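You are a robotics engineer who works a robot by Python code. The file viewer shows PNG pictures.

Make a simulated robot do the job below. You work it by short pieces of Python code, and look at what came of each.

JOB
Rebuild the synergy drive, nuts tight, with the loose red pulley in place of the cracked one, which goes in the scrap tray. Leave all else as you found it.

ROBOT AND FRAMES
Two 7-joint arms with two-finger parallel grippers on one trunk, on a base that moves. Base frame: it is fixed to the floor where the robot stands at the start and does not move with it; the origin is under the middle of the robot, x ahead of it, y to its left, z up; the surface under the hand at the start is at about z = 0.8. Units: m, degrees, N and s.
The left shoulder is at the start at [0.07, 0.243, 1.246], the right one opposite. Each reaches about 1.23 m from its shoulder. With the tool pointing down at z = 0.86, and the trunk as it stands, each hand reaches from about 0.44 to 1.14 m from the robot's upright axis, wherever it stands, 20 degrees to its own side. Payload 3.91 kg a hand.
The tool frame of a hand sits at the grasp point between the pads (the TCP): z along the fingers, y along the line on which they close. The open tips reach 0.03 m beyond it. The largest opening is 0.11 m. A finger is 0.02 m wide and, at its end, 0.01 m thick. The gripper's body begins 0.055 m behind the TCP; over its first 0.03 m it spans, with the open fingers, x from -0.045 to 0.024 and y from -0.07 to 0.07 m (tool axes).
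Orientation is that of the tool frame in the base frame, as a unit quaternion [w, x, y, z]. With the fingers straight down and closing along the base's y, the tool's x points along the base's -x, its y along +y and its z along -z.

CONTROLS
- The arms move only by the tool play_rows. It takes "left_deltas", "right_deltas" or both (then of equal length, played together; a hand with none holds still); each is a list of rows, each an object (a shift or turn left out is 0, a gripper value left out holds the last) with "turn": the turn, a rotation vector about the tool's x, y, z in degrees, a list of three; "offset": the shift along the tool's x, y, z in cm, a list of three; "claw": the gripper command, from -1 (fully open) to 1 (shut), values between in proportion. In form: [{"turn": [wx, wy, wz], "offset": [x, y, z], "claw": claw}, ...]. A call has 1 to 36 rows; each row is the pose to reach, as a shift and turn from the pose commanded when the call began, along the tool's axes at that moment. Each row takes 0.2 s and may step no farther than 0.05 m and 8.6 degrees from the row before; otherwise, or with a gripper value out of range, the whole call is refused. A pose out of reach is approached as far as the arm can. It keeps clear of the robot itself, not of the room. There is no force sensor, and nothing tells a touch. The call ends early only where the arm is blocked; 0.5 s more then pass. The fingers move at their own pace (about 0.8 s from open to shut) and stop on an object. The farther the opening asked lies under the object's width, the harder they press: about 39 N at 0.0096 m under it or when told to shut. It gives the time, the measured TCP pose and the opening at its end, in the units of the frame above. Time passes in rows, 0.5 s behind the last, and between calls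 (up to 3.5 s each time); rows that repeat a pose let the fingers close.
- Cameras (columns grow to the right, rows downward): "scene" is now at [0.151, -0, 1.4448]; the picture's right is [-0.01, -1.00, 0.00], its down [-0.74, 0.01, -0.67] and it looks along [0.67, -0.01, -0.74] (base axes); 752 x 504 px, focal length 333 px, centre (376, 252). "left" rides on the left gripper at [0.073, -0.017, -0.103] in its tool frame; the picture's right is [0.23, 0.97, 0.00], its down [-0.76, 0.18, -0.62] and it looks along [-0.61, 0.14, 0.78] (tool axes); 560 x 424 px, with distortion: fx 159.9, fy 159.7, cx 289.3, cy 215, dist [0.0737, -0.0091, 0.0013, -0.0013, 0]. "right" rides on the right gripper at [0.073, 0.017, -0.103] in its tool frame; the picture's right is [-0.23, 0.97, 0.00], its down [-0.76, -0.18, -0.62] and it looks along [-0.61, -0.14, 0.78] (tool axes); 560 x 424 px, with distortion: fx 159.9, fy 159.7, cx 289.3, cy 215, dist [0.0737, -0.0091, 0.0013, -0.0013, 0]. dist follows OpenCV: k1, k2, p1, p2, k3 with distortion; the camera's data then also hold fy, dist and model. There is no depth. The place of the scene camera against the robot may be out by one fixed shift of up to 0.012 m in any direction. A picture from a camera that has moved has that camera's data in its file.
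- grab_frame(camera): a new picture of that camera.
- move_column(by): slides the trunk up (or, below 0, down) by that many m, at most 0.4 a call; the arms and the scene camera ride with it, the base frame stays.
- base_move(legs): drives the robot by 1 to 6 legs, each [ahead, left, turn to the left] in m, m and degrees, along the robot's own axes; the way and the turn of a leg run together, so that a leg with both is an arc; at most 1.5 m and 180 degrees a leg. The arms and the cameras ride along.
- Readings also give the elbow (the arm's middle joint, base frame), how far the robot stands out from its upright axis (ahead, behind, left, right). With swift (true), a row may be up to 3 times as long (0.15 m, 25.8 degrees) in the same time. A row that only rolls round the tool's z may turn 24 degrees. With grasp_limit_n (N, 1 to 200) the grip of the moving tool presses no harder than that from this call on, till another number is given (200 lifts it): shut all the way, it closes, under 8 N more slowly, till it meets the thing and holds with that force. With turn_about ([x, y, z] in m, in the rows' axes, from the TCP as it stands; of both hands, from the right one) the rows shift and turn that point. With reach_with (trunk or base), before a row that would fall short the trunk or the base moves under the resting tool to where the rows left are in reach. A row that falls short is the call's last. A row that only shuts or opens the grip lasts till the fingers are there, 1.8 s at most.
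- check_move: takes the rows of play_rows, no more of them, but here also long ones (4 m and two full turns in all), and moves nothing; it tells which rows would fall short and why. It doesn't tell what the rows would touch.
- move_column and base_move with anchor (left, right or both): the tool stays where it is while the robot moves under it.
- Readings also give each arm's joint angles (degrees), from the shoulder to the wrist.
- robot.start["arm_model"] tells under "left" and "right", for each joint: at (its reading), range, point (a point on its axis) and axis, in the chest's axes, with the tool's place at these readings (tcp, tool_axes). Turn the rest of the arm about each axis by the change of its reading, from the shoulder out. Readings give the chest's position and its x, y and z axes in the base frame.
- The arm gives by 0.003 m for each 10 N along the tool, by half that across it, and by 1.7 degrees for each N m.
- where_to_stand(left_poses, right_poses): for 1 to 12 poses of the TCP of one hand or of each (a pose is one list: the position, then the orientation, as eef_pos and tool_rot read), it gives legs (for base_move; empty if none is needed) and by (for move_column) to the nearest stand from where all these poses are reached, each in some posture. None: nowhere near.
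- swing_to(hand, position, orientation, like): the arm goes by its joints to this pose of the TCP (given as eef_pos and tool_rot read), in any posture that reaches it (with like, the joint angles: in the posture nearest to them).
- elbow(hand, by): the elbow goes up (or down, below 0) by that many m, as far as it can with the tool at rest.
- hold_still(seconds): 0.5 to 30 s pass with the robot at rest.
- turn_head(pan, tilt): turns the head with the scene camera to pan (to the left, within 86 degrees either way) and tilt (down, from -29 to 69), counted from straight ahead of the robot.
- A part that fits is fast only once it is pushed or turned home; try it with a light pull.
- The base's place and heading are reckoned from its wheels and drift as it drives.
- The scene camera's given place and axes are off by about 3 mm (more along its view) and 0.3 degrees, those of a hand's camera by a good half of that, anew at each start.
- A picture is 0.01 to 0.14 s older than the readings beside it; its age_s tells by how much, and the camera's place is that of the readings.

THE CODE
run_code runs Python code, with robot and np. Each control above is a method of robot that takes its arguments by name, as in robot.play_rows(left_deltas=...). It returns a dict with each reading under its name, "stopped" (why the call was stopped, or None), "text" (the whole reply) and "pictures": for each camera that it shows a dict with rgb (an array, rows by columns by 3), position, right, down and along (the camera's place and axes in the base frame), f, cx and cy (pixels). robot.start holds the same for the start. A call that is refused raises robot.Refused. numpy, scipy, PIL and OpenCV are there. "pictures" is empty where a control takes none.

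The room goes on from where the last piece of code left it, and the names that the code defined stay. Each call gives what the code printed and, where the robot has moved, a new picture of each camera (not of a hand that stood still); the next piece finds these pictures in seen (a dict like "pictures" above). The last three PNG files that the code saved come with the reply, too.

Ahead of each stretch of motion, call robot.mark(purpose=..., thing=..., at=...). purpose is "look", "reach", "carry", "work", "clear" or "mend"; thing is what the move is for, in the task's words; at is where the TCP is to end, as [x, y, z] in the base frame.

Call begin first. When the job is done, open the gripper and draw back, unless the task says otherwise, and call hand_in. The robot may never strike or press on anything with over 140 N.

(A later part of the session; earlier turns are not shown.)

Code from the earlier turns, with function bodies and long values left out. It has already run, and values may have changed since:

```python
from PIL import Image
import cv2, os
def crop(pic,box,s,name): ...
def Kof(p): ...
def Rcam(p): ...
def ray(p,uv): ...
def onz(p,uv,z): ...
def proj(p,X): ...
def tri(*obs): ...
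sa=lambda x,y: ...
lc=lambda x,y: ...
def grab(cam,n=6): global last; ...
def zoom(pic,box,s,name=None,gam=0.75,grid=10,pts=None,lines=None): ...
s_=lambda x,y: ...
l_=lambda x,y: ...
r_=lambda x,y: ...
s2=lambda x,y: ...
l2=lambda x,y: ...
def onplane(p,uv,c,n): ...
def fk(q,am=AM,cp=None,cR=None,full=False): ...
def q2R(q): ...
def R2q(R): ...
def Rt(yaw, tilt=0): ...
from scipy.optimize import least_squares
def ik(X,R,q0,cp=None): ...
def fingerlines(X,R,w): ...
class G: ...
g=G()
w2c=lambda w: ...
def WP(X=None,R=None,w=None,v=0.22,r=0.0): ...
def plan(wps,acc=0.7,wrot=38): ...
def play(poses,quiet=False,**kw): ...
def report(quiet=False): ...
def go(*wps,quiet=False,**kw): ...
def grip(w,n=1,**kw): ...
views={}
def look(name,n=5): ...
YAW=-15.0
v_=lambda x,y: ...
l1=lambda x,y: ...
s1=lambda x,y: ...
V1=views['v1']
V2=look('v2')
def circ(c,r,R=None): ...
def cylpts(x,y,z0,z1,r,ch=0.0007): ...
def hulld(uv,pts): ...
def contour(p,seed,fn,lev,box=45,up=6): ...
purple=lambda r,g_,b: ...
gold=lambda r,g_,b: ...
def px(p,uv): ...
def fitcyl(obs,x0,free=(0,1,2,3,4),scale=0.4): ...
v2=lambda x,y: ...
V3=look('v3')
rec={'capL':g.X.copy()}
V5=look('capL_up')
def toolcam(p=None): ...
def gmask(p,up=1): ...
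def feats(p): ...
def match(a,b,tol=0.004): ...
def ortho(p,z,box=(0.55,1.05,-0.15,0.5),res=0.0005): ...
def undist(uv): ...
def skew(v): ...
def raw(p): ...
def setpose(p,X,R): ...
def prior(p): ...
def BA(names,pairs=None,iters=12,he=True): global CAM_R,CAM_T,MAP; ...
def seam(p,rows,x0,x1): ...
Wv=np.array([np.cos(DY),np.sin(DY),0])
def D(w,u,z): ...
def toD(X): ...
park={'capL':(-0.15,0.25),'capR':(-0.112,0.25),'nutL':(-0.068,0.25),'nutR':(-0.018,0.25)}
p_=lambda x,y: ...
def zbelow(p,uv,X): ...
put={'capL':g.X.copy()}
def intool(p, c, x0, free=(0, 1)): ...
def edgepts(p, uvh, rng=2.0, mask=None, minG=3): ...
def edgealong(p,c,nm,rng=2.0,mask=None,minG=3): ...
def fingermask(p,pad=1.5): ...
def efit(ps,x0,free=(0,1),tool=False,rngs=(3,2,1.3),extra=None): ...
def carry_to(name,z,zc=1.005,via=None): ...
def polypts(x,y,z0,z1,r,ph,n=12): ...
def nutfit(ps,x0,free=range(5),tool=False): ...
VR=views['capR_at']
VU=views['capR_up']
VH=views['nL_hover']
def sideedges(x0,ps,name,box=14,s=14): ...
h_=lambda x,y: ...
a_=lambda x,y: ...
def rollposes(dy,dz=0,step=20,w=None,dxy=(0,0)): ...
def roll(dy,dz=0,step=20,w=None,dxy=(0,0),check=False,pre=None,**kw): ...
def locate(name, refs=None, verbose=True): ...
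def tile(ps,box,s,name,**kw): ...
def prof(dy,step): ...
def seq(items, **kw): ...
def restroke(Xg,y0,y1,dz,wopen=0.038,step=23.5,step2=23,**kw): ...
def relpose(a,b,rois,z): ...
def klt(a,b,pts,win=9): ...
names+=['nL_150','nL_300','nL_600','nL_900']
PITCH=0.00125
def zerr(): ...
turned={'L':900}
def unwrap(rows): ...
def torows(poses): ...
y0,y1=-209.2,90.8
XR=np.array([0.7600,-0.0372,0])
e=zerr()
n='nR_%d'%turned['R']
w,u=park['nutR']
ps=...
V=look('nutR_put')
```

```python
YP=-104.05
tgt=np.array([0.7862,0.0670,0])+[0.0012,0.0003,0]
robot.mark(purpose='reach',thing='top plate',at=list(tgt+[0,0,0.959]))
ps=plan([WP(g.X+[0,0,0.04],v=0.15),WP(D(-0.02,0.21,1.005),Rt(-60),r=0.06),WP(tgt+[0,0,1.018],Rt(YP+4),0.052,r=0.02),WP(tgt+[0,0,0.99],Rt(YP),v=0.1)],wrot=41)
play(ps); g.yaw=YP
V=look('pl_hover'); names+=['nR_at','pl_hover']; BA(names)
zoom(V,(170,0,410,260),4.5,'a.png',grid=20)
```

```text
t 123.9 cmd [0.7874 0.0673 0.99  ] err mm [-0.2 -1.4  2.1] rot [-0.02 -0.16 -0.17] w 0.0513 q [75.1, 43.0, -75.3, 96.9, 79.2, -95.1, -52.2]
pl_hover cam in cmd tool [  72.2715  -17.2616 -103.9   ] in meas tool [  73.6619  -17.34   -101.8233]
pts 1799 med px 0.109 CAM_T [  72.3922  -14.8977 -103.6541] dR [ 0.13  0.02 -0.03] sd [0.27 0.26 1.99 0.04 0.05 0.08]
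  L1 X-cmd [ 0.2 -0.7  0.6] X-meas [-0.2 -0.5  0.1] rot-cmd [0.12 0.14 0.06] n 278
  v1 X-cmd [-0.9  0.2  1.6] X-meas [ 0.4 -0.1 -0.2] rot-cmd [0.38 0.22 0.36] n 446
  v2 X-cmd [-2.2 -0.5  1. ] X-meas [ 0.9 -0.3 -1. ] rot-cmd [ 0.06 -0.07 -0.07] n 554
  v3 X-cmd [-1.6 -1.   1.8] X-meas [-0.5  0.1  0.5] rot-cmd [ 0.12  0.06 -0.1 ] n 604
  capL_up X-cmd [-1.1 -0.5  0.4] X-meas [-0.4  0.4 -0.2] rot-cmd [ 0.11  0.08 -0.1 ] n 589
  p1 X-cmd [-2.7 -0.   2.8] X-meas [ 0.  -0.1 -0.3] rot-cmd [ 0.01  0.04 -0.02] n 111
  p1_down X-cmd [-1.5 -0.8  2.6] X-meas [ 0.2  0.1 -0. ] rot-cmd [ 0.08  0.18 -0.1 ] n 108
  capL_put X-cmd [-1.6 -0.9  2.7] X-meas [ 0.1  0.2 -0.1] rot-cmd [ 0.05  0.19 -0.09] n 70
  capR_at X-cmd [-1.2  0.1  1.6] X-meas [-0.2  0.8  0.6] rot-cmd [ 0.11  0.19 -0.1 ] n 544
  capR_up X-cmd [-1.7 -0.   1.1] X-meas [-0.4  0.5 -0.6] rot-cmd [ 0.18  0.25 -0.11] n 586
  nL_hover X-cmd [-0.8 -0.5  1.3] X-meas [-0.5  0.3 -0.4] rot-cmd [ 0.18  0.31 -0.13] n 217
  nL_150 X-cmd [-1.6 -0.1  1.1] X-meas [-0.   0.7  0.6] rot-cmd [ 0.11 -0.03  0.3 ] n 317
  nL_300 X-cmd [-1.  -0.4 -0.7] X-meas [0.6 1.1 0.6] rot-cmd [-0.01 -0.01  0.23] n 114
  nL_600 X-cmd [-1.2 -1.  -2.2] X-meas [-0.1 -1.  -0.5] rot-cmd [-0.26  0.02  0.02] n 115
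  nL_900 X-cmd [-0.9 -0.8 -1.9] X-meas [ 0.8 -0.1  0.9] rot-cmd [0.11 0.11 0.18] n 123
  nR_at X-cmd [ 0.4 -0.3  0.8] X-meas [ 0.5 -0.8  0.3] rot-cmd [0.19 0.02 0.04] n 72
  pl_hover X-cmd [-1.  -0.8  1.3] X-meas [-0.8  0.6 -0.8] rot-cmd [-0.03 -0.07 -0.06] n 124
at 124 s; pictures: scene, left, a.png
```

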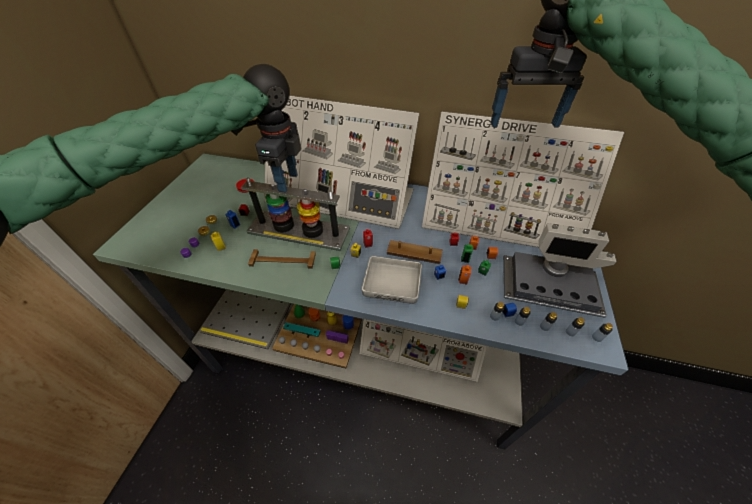

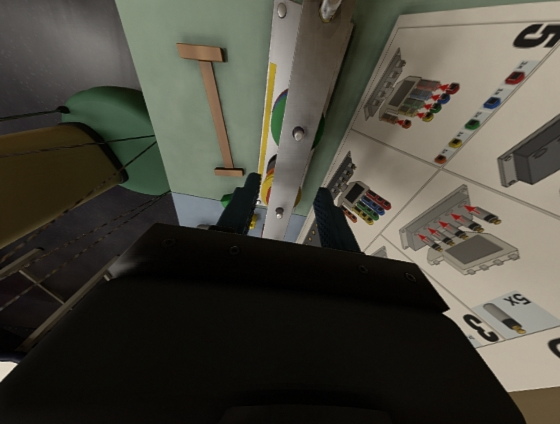

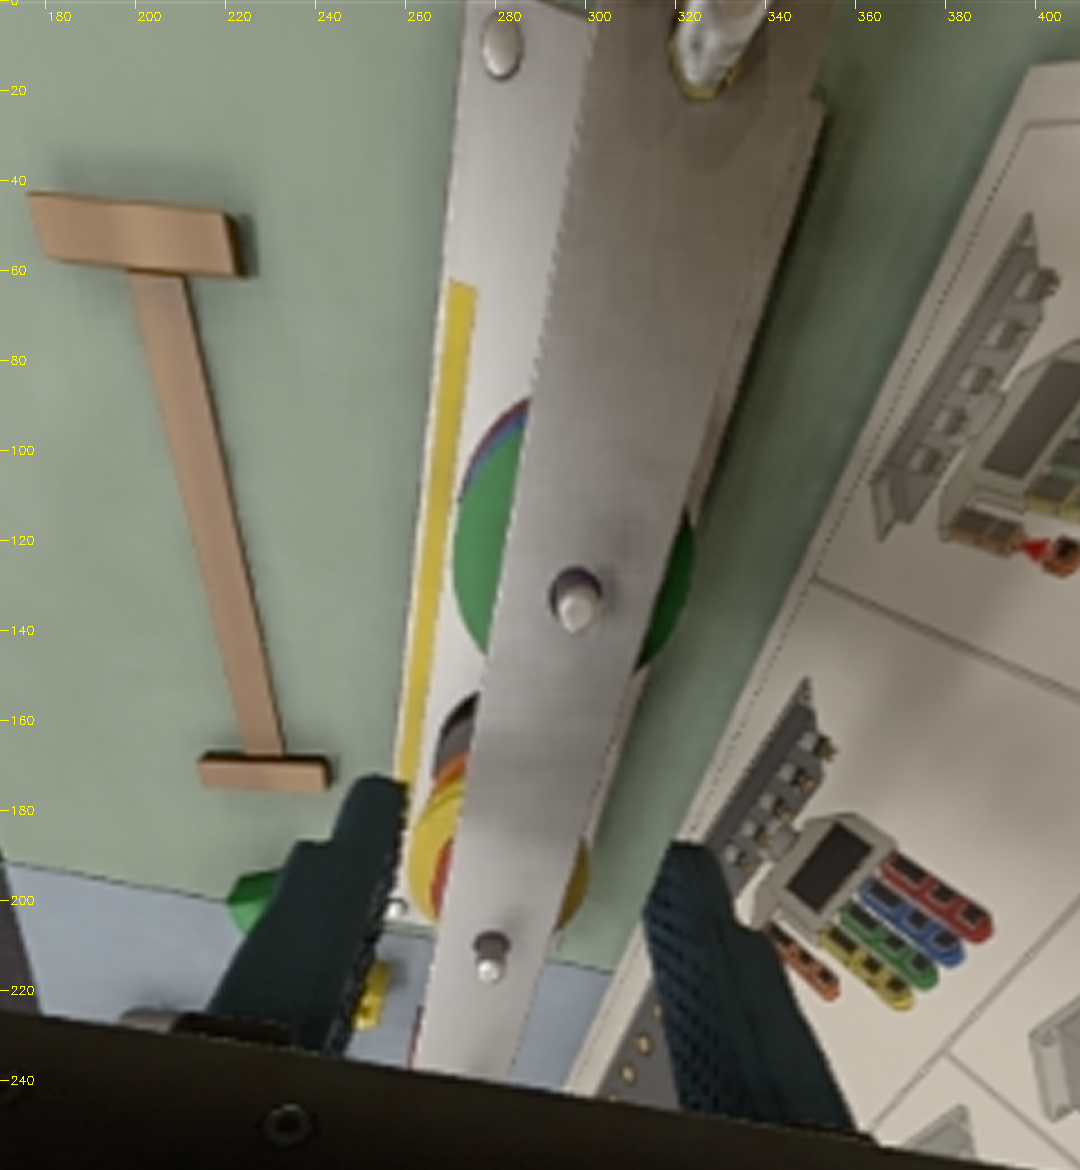

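```python
PH=views['pl_hover']
def lineedge(p,A,B,rng=2.5,n=80,mask=None,cam=None):
    cam=cam or p
    P=np.linspace(A,B,n); c=proj(cam,P); tg=np.gradient(c,axis=0); tg/=np.linalg.norm(tg,axis=1)[:,None]
    return edgealong(p,c,np.stack([tg[:,1],-tg[:,0]],1),rng,mask)
def plate_edges(p,z=0.9415,hw=0.016,u0=-0.06,u1=0.095):
    out=[]
    for s in (-1,1):
        e=lineedge(p,D(s*hw+0.001,u0,z),D(s*hw+0.001,u1,z),3,mask=fingermask(p))
        q=np.array([toD(onz(p,a,z)) for a in e])
        f=least_squares(lambda v:(q[:,0]-v[0]-v[1]*q[:,1])*1000,[np.median(q[:,0]),0],loss='cauchy',f_scale=0.2)
        out.append((round(f.x[0]*1000,2),round(np.degrees(f.x[1]),2),len(q),np.median(np.abs(f.fun)).round(2)))
    return out
print(plate_edges(PH), 'tool',toD(PH['X']))
q_=lambda x,y:(170+x/4.5,y/4.5)
X,e=tri((VH,h_(954,631)),(VR,a_(1158,574)),(VU,a_(1101,494)),(PH,q_(577,613))); print('shaftL',X,toD(X),e); SHL=X
X,e=tri((VH,h_(1281,787)),(PH,q_(490,970)),(views['nL_150'],(113.5,193.5))); print('shaftR',X,toD(X),e)
for nm,uv in [('LF out',(28,192)),('LB out',(224,212)),('LF in',(47,258)),('LB in',(236,275)),('RF in',(198,760)),('RB in',(323,762)),('RF out',(203,787)),('RB out',(326,791))]:
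    X=onz(PH,q_(*uv),0.812); print(nm,X,toD(X))
print('green',toD(onz(V1,v_(333,78),0.822)),toD(onz(V1,v_(445,143),0.802)),toD(onz(V1,v_(417,66),0.802)))
for nm,x0,ps in [('nutL',[0.8123,0.1722,0.9446,0.9535,0.015],[V2,V3,V5,VR,VU,VH]),('nutR',[0.7593,-0.0385,0.9447,0.9539,0.0149],[V1,V2,V3,V5,VR,VU,VH,views['nR_at']])]:
    x=nutfit(ps,x0); print(nm,x,toD(x[0][:3]))
tile([PH],(280,115,320,150),16,'a.png',lines=[circ((SHL[0],SHL[1],0.9415),0.004),circ(SHL,0.003)])
```

```text
[(np.float64(-14.46), np.float64(-0.01), 79, np.float64(0.15)), (np.float64(14.91), np.float64(0.45), 80, np.float64(0.49))] tool [0.0013 0.0008 0.9913]
shaftL [0.7961 0.1087 0.9518] [0.0003 0.0442 0.9518] [0.0005, 0.0005, 0.0003, 0.0005]
shaftR [0.7745 0.0242 0.9498] [ 0.0001 -0.0431  0.9498] [0.0003, 0.0006, 0.0004]
LF out [0.6585 0.1742 0.812 ] [-0.1492  0.0739  0.812 ]
LB out [0.7075 0.1715 0.812 ] [-0.101   0.0833  0.812 ]
LF in [0.6576 0.1626 0.812 ] [-0.1472  0.0624  0.812 ]
LB in [0.707  0.1602 0.812 ] [-0.0987  0.0722  0.812 ]
RF in [0.6509 0.0242 0.812 ] [-0.1197 -0.0734  0.812 ]
RB in [0.7003 0.0232 0.812 ] [-0.0716 -0.0622  0.812 ]
RF out [0.6492 0.0127 0.812 ] [-0.1185 -0.085   0.812 ]
RB out [0.6989 0.0108 0.812 ] [-0.0699 -0.0747  0.812 ]
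green [-0.0987 -0.1514  0.822 ] [-0.0874 -0.1256  0.802 ] [-0.1078 -0.1319  0.802 ]
nutL (array([0.812 , 0.1723, 0.9451, 0.9539, 0.0149]), np.float64(15.6), 0.112) [0.0001 0.1097 0.9451]
nutR (array([ 0.7594, -0.0378,  0.9449,  0.9542,  0.0148]), np.float64(16.4), 0.162) [ 0.0006 -0.1069  0.9449]
at 124 s; pictures: a.png
```

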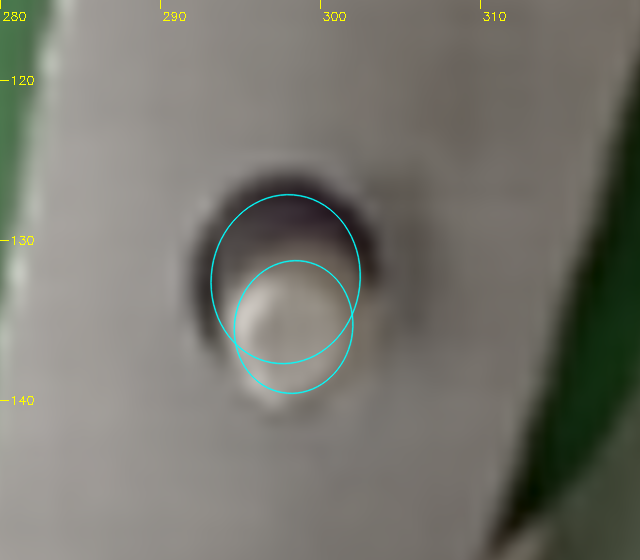

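```python
X=g.X-0.0014*Wv; X[2]=0.959
go(WP(X,Rt(-104.1),0.044,v=0.07)); g.yaw=-104.1
V=look('pl_at'); locate('pl_at'); print(plate_edges(V,u1=0.08),toD(V['X']))
grip(0.0)
V=look('pl_grip'); locate('pl_grip'); print(plate_edges(V,u1=0.08),toD(V['X']))
zoom(V,(170,0,410,260),4.5,'a.png',grid=20)
```

```text
t 124.9 cmd [0.786  0.0676 0.959 ] err mm [-1.1 -2.2  2. ] rot [ 0.09  0.07 -0.12] w 0.0436 q [73.1, 42.9, -75.9, 96.6, 77.6, -93.4, -52.5]
pl_at cam in cmd tool [  70.8929  -18.4698 -104.8   ] in meas tool [  73.4357  -18.2236 -102.6812]
pl_at n 61 med 0.3 X [0.7846 0.0672 0.9608] X-cmd [-1.5 -0.5  1.8] rot [ 0.06  0.02 -0.02]
[(np.float64(-14.65), np.float64(-0.04), 78, np.float64(0.12)), (np.float64(14.6), np.float64(0.46), 45, np.float64(0.15))] [-0.0007  0.001   0.9608]
t 125.9 cmd [0.786  0.0676 0.959 ] err mm [-0.6 -3.5  1. ] rot [ 0.04  0.32 -0.12] w 0.0291 q [73.2, 42.8, -75.9, 96.4, 77.8, -93.6, -52.6]
pl_grip cam in cmd tool [  70.8952  -16.4083 -106.8   ] in meas tool [  74.3794  -17.3978 -105.7561]
pl_grip n 60 med 0.3 X [0.7849 0.0667 0.9611] X-cmd [-1.1 -0.9  2.1] rot [ 0.07  0.22 -0.05]
[(np.float64(-14.31), np.float64(-0.22), 42, np.float64(0.12)), (np.float64(14.76), np.float64(0.37), 46, np.float64(0.15))] [-0.0002  0.0007  0.9611]
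at 126 s; pictures: scene, left, a.png
```

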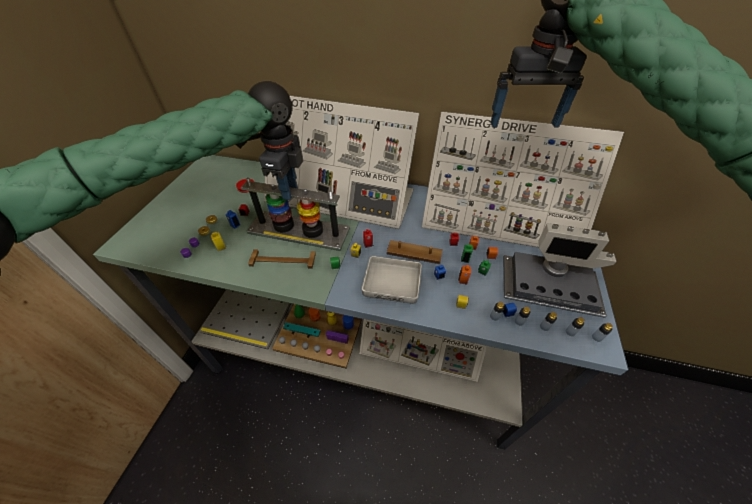

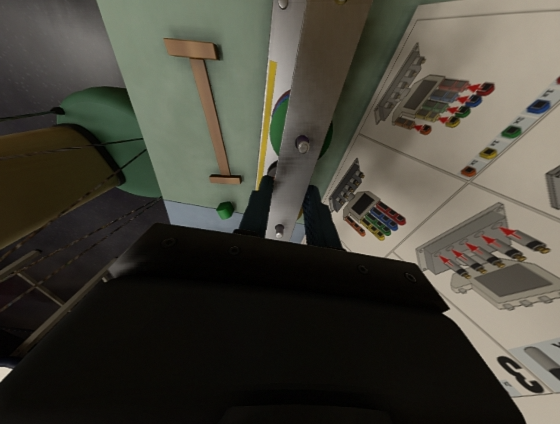

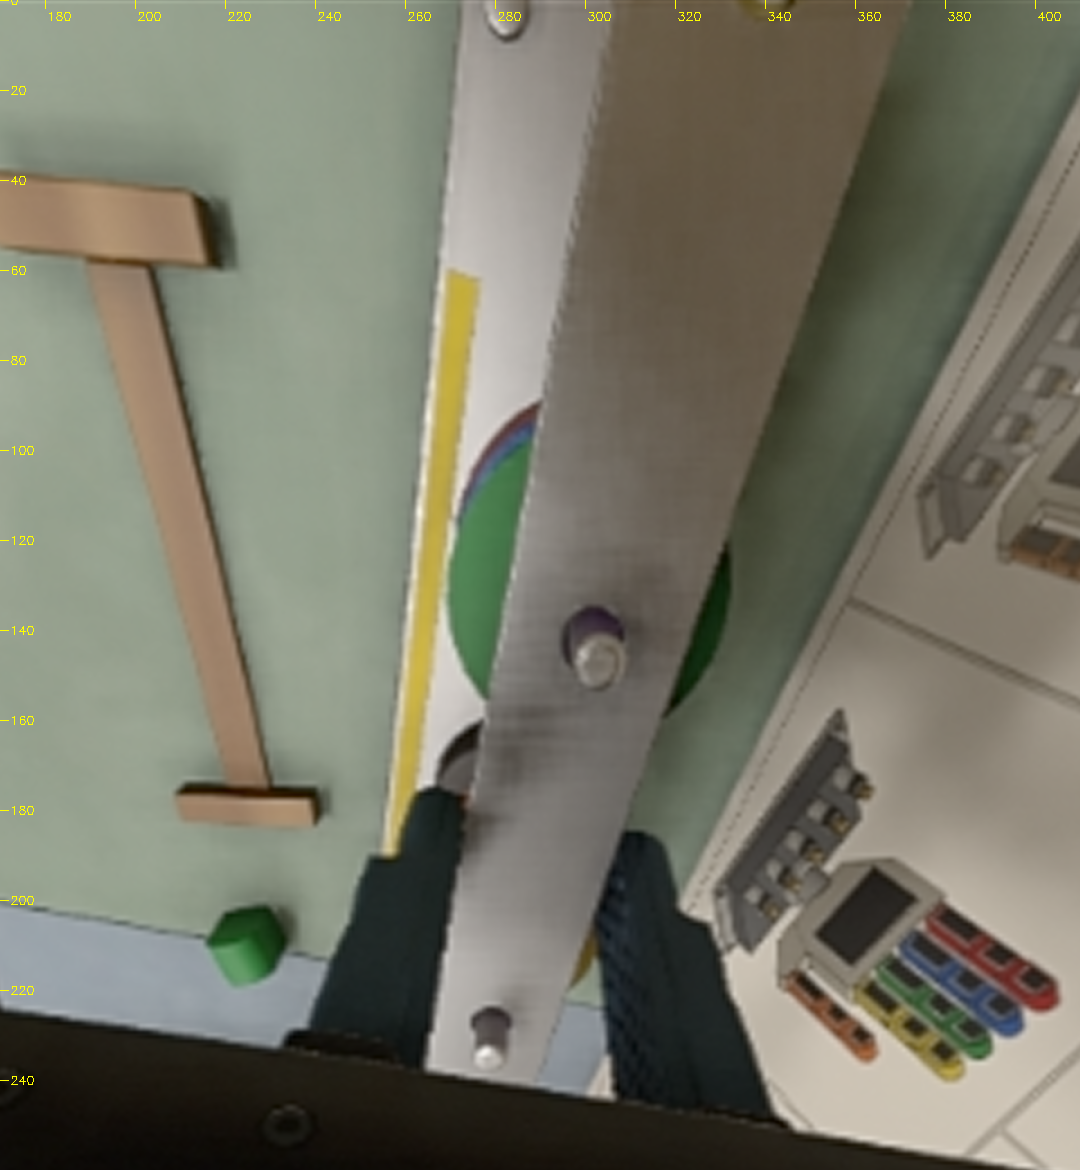

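```python
rec['plate']=g.X.copy()
robot.mark(purpose='work',thing='top plate',at=list(g.X+[0,0,0.032]))
go(WP(g.X+[0,0,0.032],v=0.035))
V=look('pl_up'); locate('pl_up')
zoom(V,(170,0,410,260),4.5,'a.png',grid=20)
Sx=grab('scene'); zoom(Sx,(230,140,350,240),10,'b.png'); S_plup=Sx
```

```text
t 127.2 cmd [0.786  0.0676 0.991 ] err mm [-1.6 -2.   2.8] rot [ 0.04  0.32 -0.12] w 0.0291 q [74.7, 42.9, -74.7, 97.0, 79.1, -95.8, -52.3]
pl_up cam in cmd tool [  71.6936  -18.1554 -104.3   ] in meas tool [  73.9688  -17.7846 -101.4536]
pl_up n 58 med 0.31 X [0.7853 0.0673 0.9923] X-cmd [-0.8 -0.3  1.3] rot [ 0.08  0.22 -0.06]
at 127 s; pictures: scene, left, a.png, b.png
```

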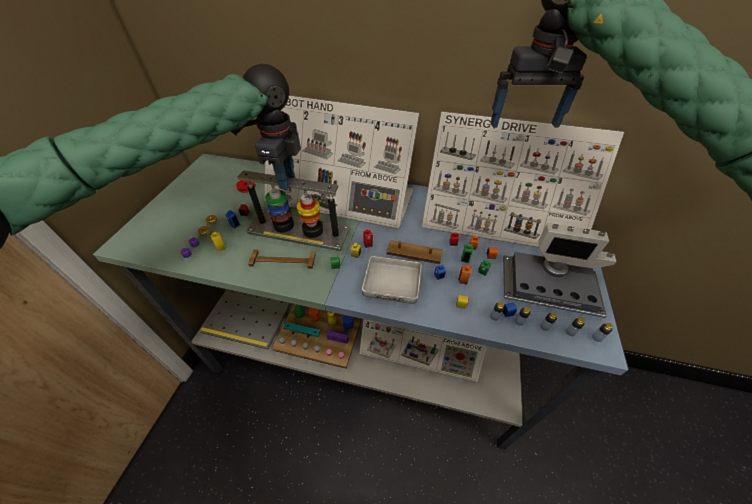

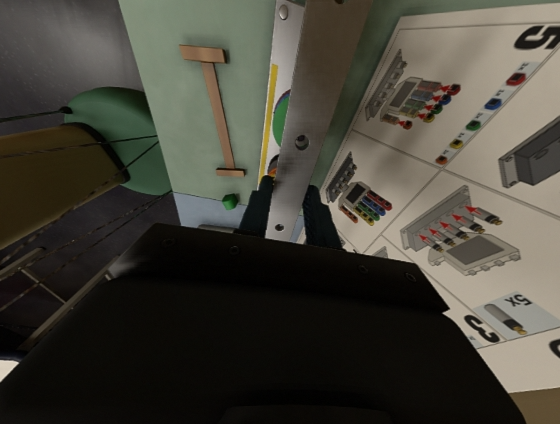

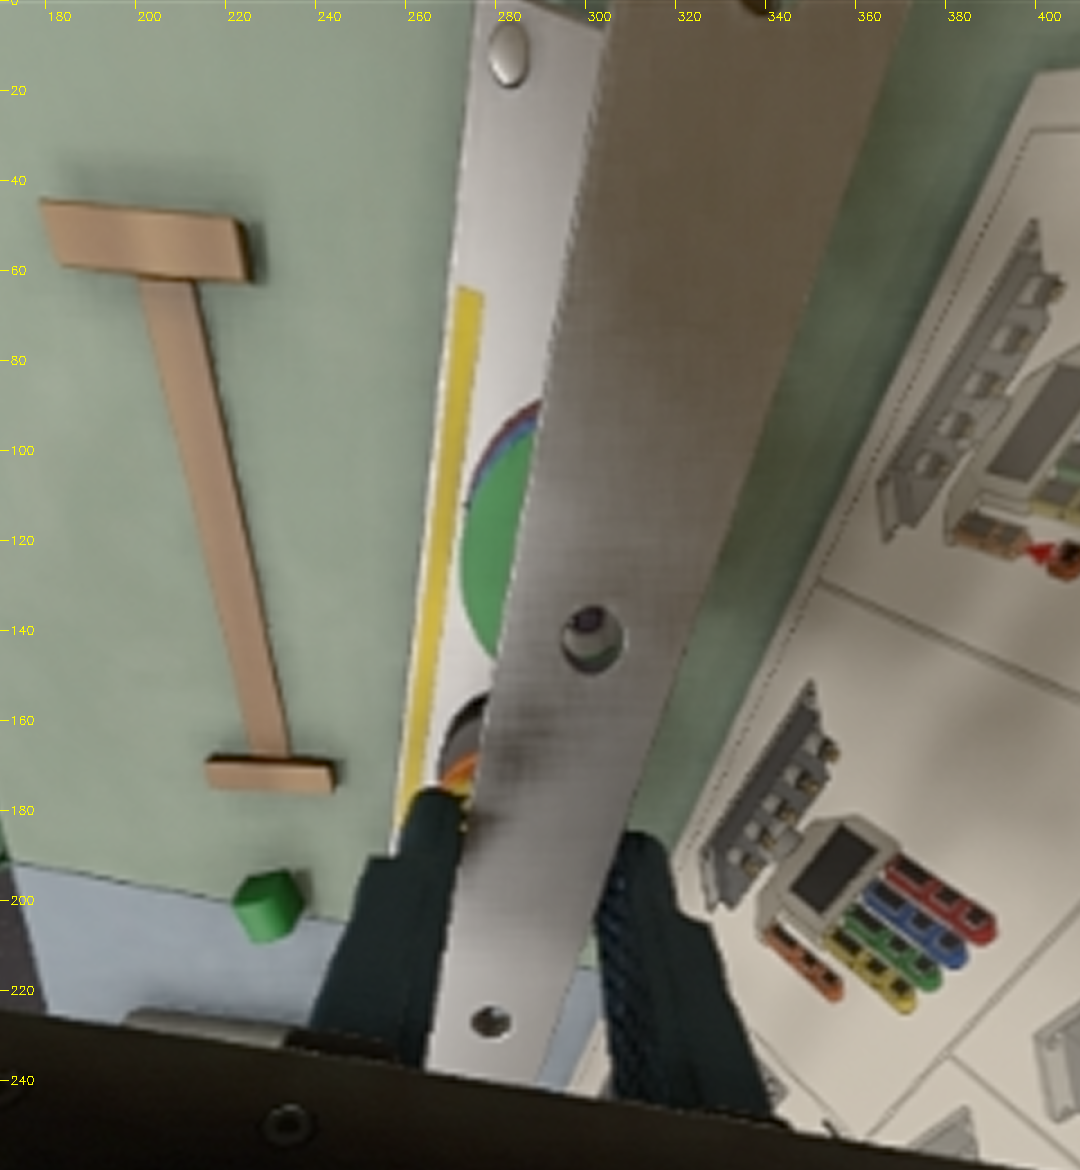

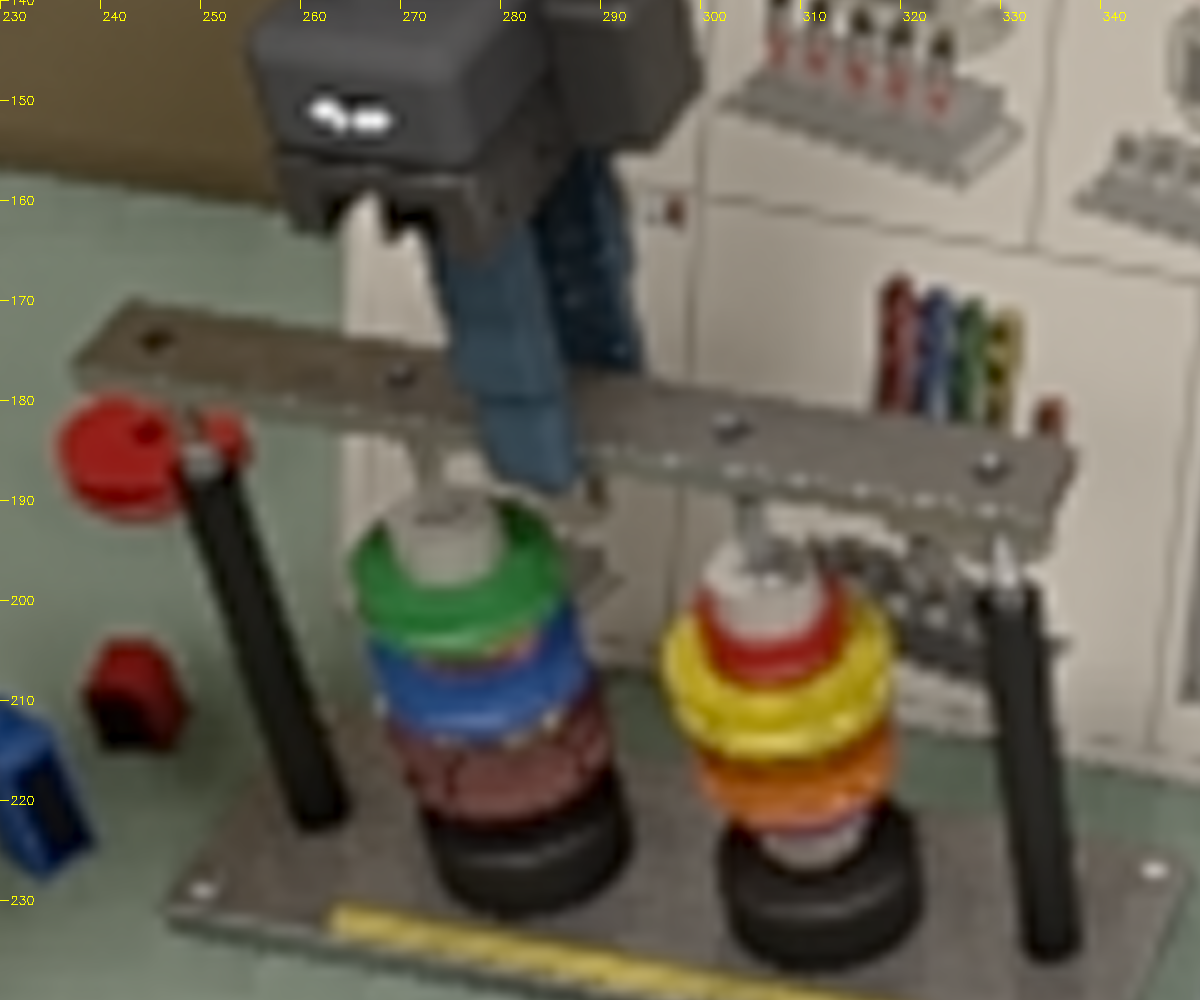

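```python
YR=-93.0
restc=D(-0.1095,-0.0004,0)+0.02*np.array([np.sin(np.radians(3)),np.cos(np.radians(3)),0])+[0.001,0.0005,0]
robot.mark(purpose='carry',thing='top plate',at=list(restc+[0,0,0.834]))
go(WP(g.X+[0,0,0.008]-0.01*Wv,v=0.1,r=0.006),WP(restc+[0,0,0.995],Rt(YR),v=0.16,r=0.04),WP(restc+[0,0,0.852],v=0.16),WP(restc+[0,0,0.8345],v=0.035)); g.yaw=YR
V=look('pl_down')
zoom(V,(120,0,460,260),4,'a.png',grid=20)
```

```text
t 130.1 cmd [0.6808 0.1129 0.8345] err mm [-2.3 -0.3  8. ] rot [ 0.    0.   -0.16] w 0.0291 q [63.3, 52.1, -78.7, 107.9, 71.1, -85.3, -38.3]
pl_down cam in cmd tool [  72.3318  -17.604  -111.4   ] in meas tool [  72.7538  -15.5367 -103.4   ]
at 130 s; pictures: scene, left, a.png
```

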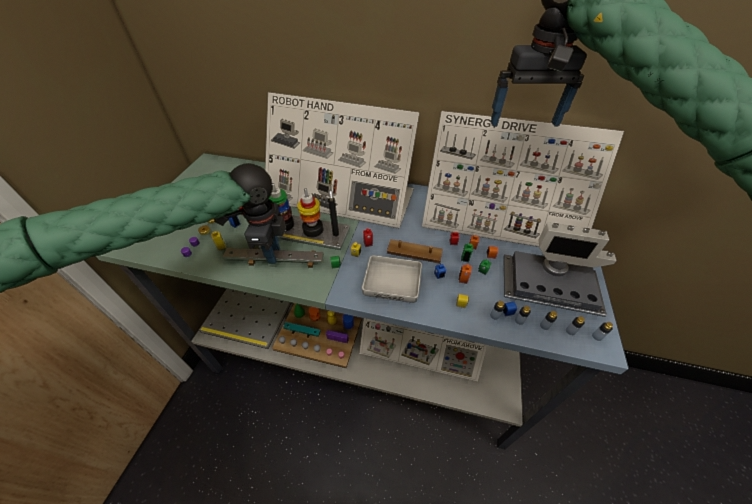

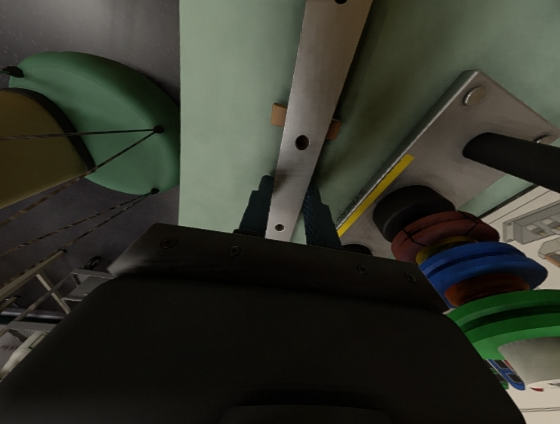

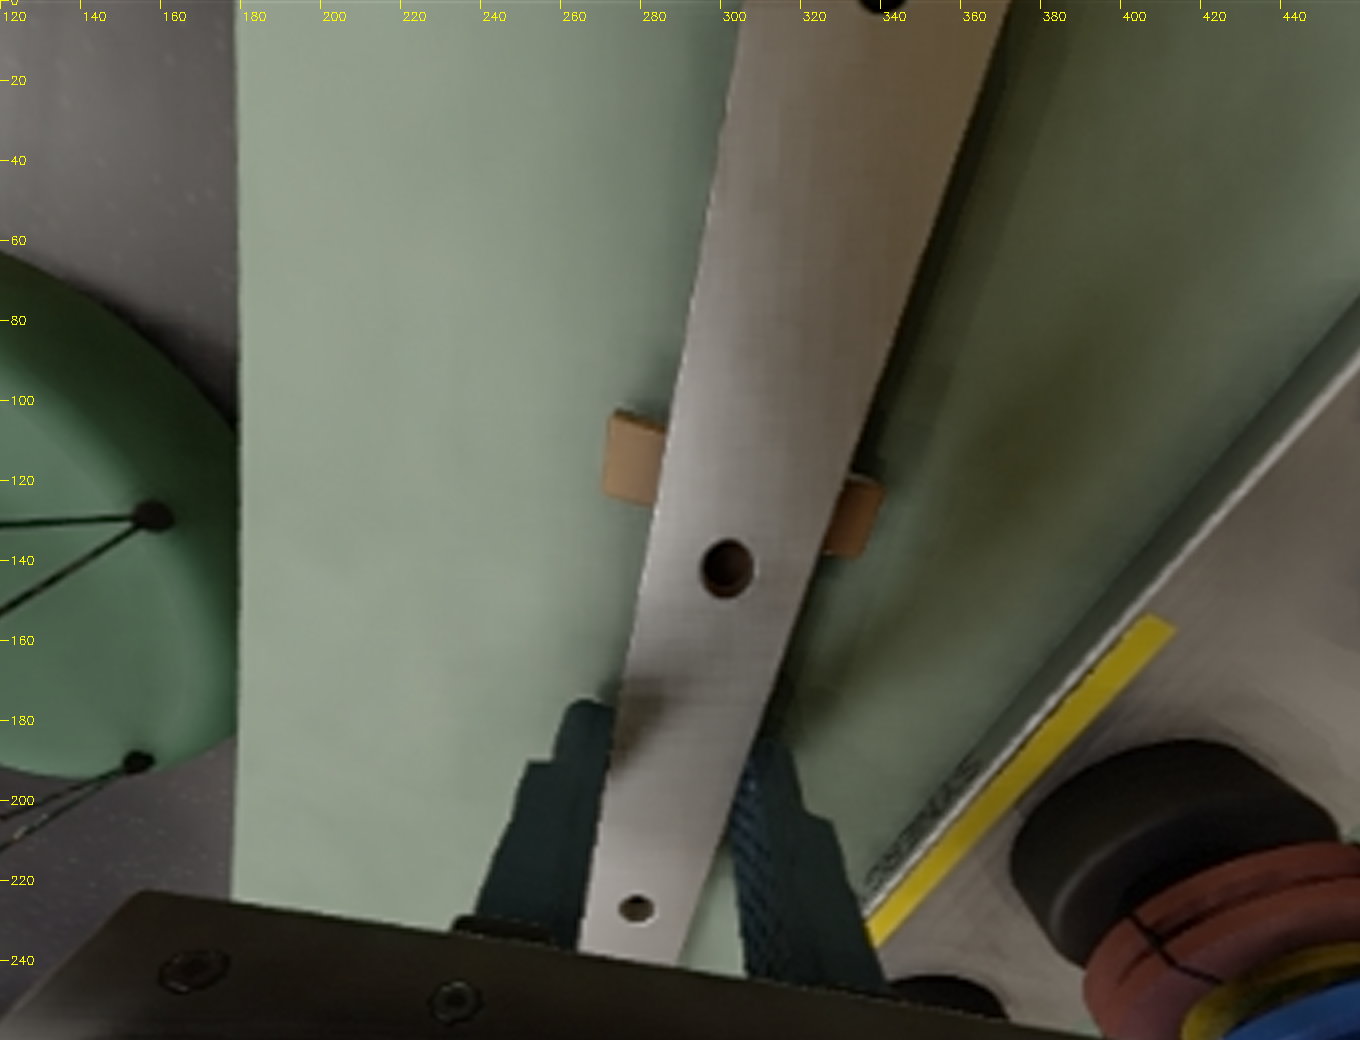

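```python
tc=toolcam()
for z in (0.019,0.021,0.023,0.025):
    a=onz(tc,(301.7,142),z); b=onz(tc,(279.1,227),z); print(z,a,b,np.linalg.norm(a-b))
PD=locate('pl_down')
for uv in [(272.5,103.5),(270.8,124),(341,122.5),(335.5,139.5)]:
    print(uv,[onz(PD,uv,z) for z in (0.812,)])
Sx=grab('scene'); zoom(Sx,(210,215,340,280),10,'b.png')
zoom(views['pl_up'],(270,125,320,160),14,'a.png',gam=0.6)
zoom(PD,(255,90,355,160),10,'c.png',gam=0.55)
```

```text
0.019 [0.0441 0.0004 0.019 ] [-0.0407  0.0002  0.019 ] 0.0847868228806286
0.021 [0.0436 0.0007 0.021 ] [-0.0426  0.0004  0.021 ] 0.08616935886814739
0.023 [0.0431 0.0009 0.023 ] [-0.0444  0.0007  0.023 ] 0.08755189485566617
0.025 [0.0427 0.0012 0.025 ] [-0.0463  0.0009  0.025 ] 0.08893443084318495
pl_down few matches 0
(272.5, 103.5) [array([0.6582, 0.1739, 0.812 ])]
(270.8, 124) [array([0.6581, 0.1619, 0.812 ])]
(341, 122.5) [array([0.7079, 0.1713, 0.812 ])]
(335.5, 139.5) [array([0.7081, 0.1602, 0.812 ])]
at 130 s; pictures: b.png, a.png, c.png
```

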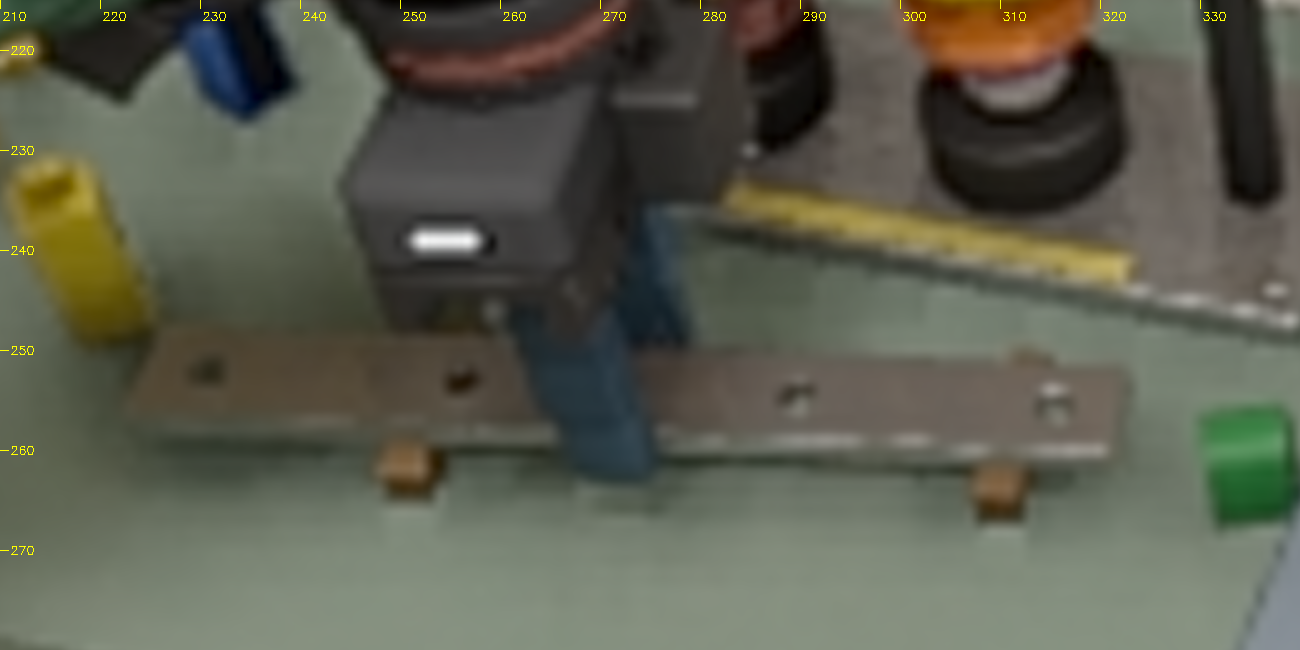

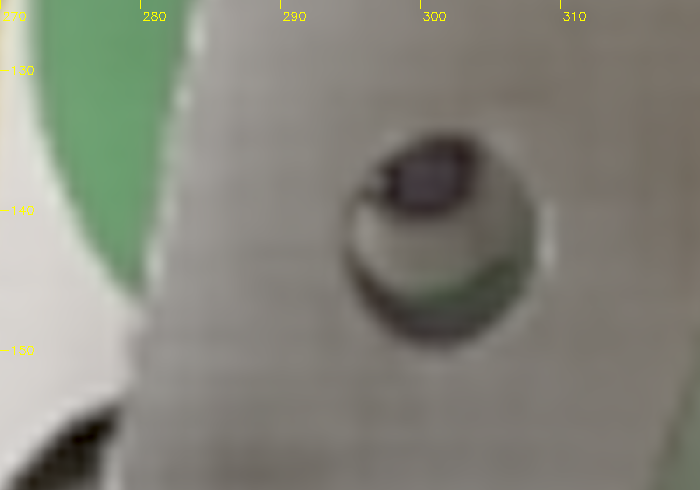

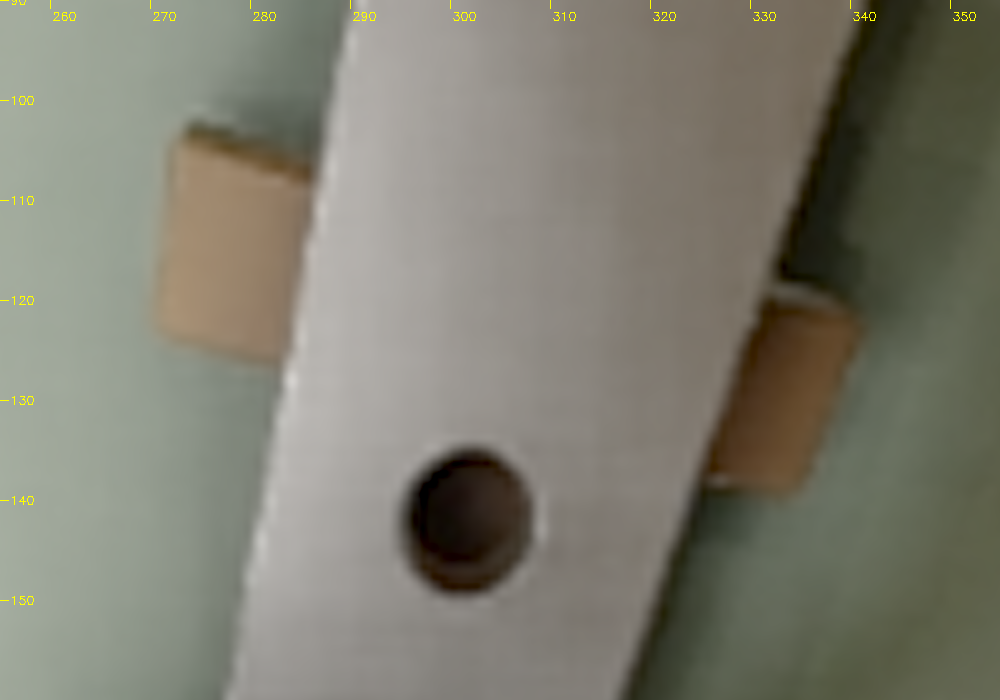

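```python
robot.mark(purpose='clear',thing='top plate',at=list(restc+[0,0,0.84]))
X=restc+[0,0,0.8395]
play([(X,g.R,0.0),(X,g.R,0.046)]); put['plate']=g.X.copy()
V=look('pl_put'); locate('pl_put')
SH=np.array([0.7960,0.1087,0])
def sideview(p,c=SH,rad=0.026,zr=(0.80,0.96),res=0.0002,half=0.04):
    # picture resampled on the vertical plane through the shaft that faces the camera
    d=(c-p['position'])*[1,1,0]; d/=np.linalg.norm(d); s=np.array([d[1],-d[0],0])
    zs=np.arange(zr[1],zr[0],-res); ls=np.arange(-half,half,res); Z,Lq=np.meshgrid(zs,ls,indexing='ij')
    Pw=c-d*rad+Lq.reshape(-1,1)*s+Z.reshape(-1,1)*[0,0,1]
    uv=proj(p,Pw).reshape(Z.shape+(2,)).astype(np.float32)
    o=cv2.remap(np.asarray(p['rgb'],np.float32),uv[...,0],uv[...,1],cv2.INTER_CUBIC); o=(255*(np.clip(o,0,255)/255)**.55).astype(np.uint8).copy()
    for z in np.arange(zr[0],zr[1],0.01):
        y=int((zr[1]-z)/res); cv2.line(o,(0,y),(12,y),(255,255,0),1); cv2.putText(o,'%.2f'%z,(14,y+4),0,0.4,(255,255,0),1); cv2.line(o,(len(ls)//2-4,y),(len(ls)//2+4,y),(0,255,255),1)
    return o
Image.fromarray(np.hstack([sideview(views[n]) for n in ('pl_put','p1_down','nL_hover')])).save('a.png')
zoom(V,(340,150,560,424),4,'b.png',gam=0.55,grid=20)
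```

```text
t 131.0 cmd [0.6808 0.1129 0.8395] err mm [-2.2 -0.4  2.6] rot [ 0.25  0.07 -0.08] w 0.0462 q [63.9, 52.2, -79.5, 108.0, 71.4, -84.9, -37.9]
pl_put cam in cmd tool [  72.232   -17.5988 -106.1   ] in meas tool [  73.2051  -15.6887 -103.1694]
pl_put few matches 0
at 131 s; pictures: scene, left, a.png, b.png
```

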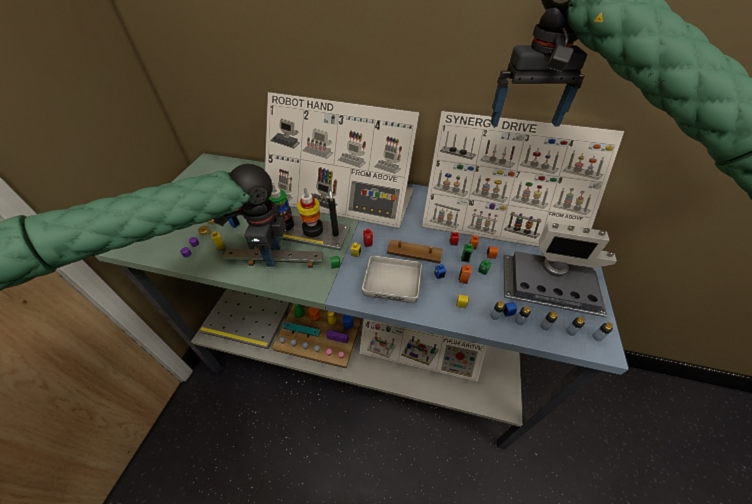

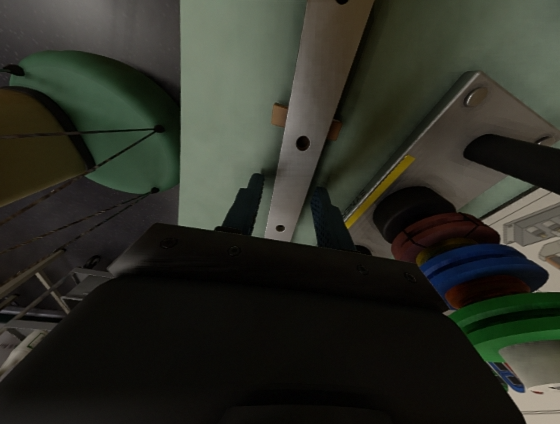

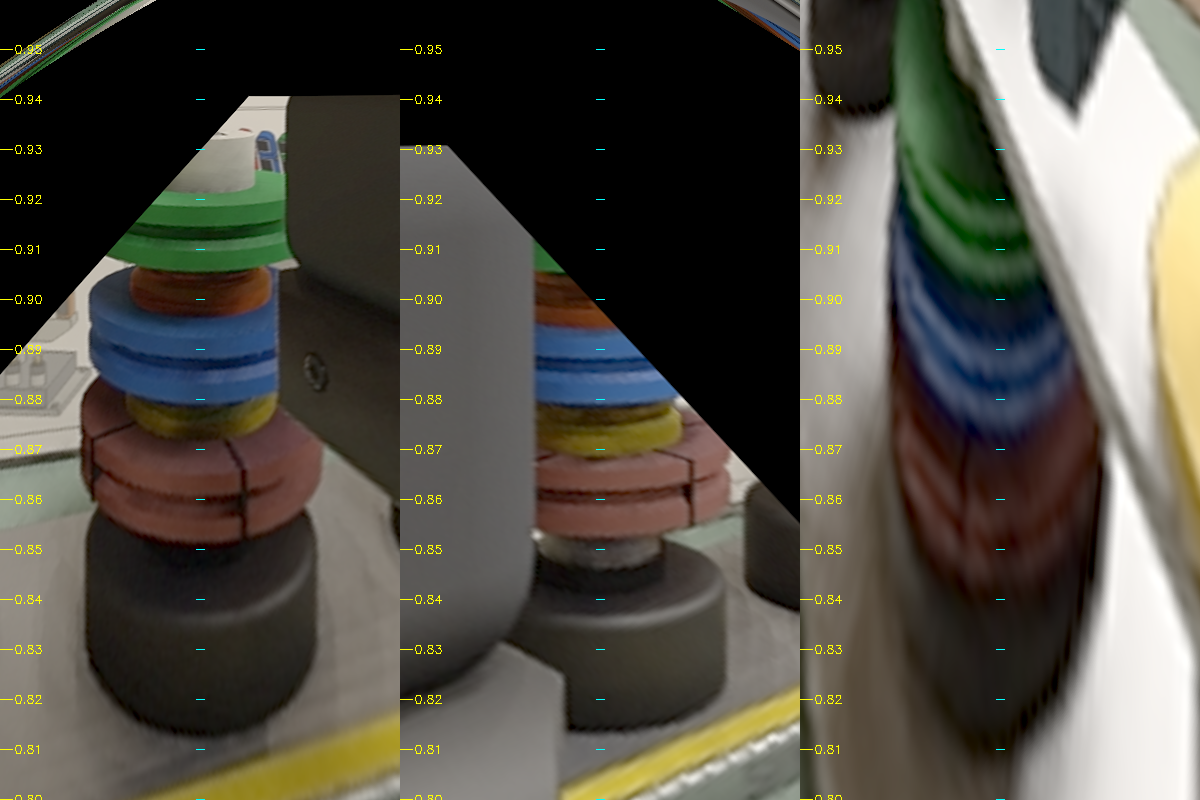

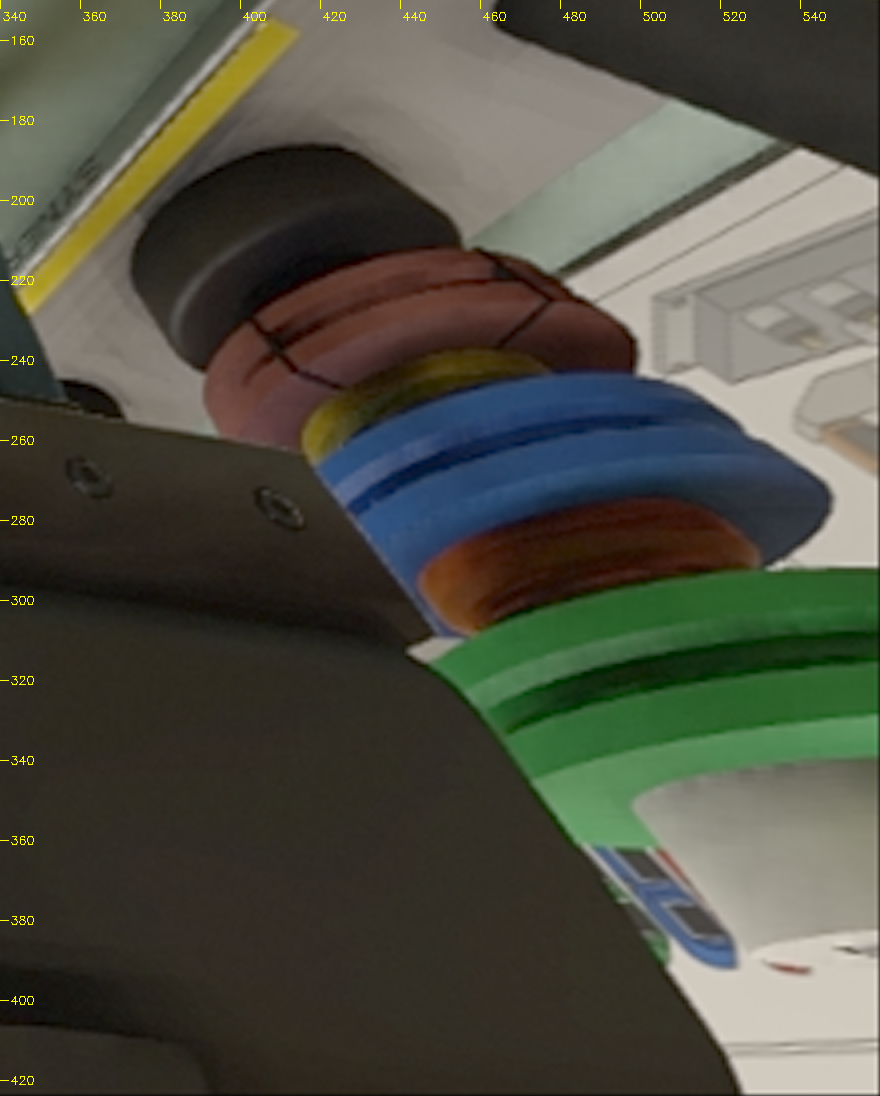

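```python
YS=-104.1
# command that puts the middle of the grip on the left shaft (from the plate's grip at this yaw)
SC=SH+np.array([0.0011,0.0006,0])-0.0005*Wv
robot.mark(purpose='reach',thing='white spacer',at=list(SC+[0,0,0.9485]))
go(WP(g.X+[0,0,0.165],v=0.22,r=0.035),WP(SC+[0,0,1.005],Rt(YS),0.042,r=0.015),WP(SC+[0,0,0.975],v=0.08)); g.yaw=YS
V=look('sp_hover'); locate('sp_hover')
zoom(V,(220,110,360,240),9,'a.png')
print(efit([V,views['pl_put']],[SH[0],SH[1],0.919,0.931,0.013],free=(0,1,4)))
```

```text
t 133.4 cmd [0.7966 0.1094 0.975 ] err mm [-1.6 -0.3  0.7] rot [-0.14  0.18  0.13] w 0.0423 q [74.2, 45.5, -75.2, 95.1, 79.2, -93.9, -56.3]
sp_hover cam in cmd tool [  72.2307  -17.334  -104.6   ] in meas tool [  72.6456  -15.9349 -104.0905]
sp_hover n 47 med 0.34 X [0.7961 0.1093 0.9766] X-cmd [-0.5 -0.1  1.6] rot [-0.14  0.17  0.1 ]
(array([0.7955, 0.1097, 0.919 , 0.931 , 0.0136]), 0.293, [69, 153])
at 133 s; pictures: scene, left, a.png
```

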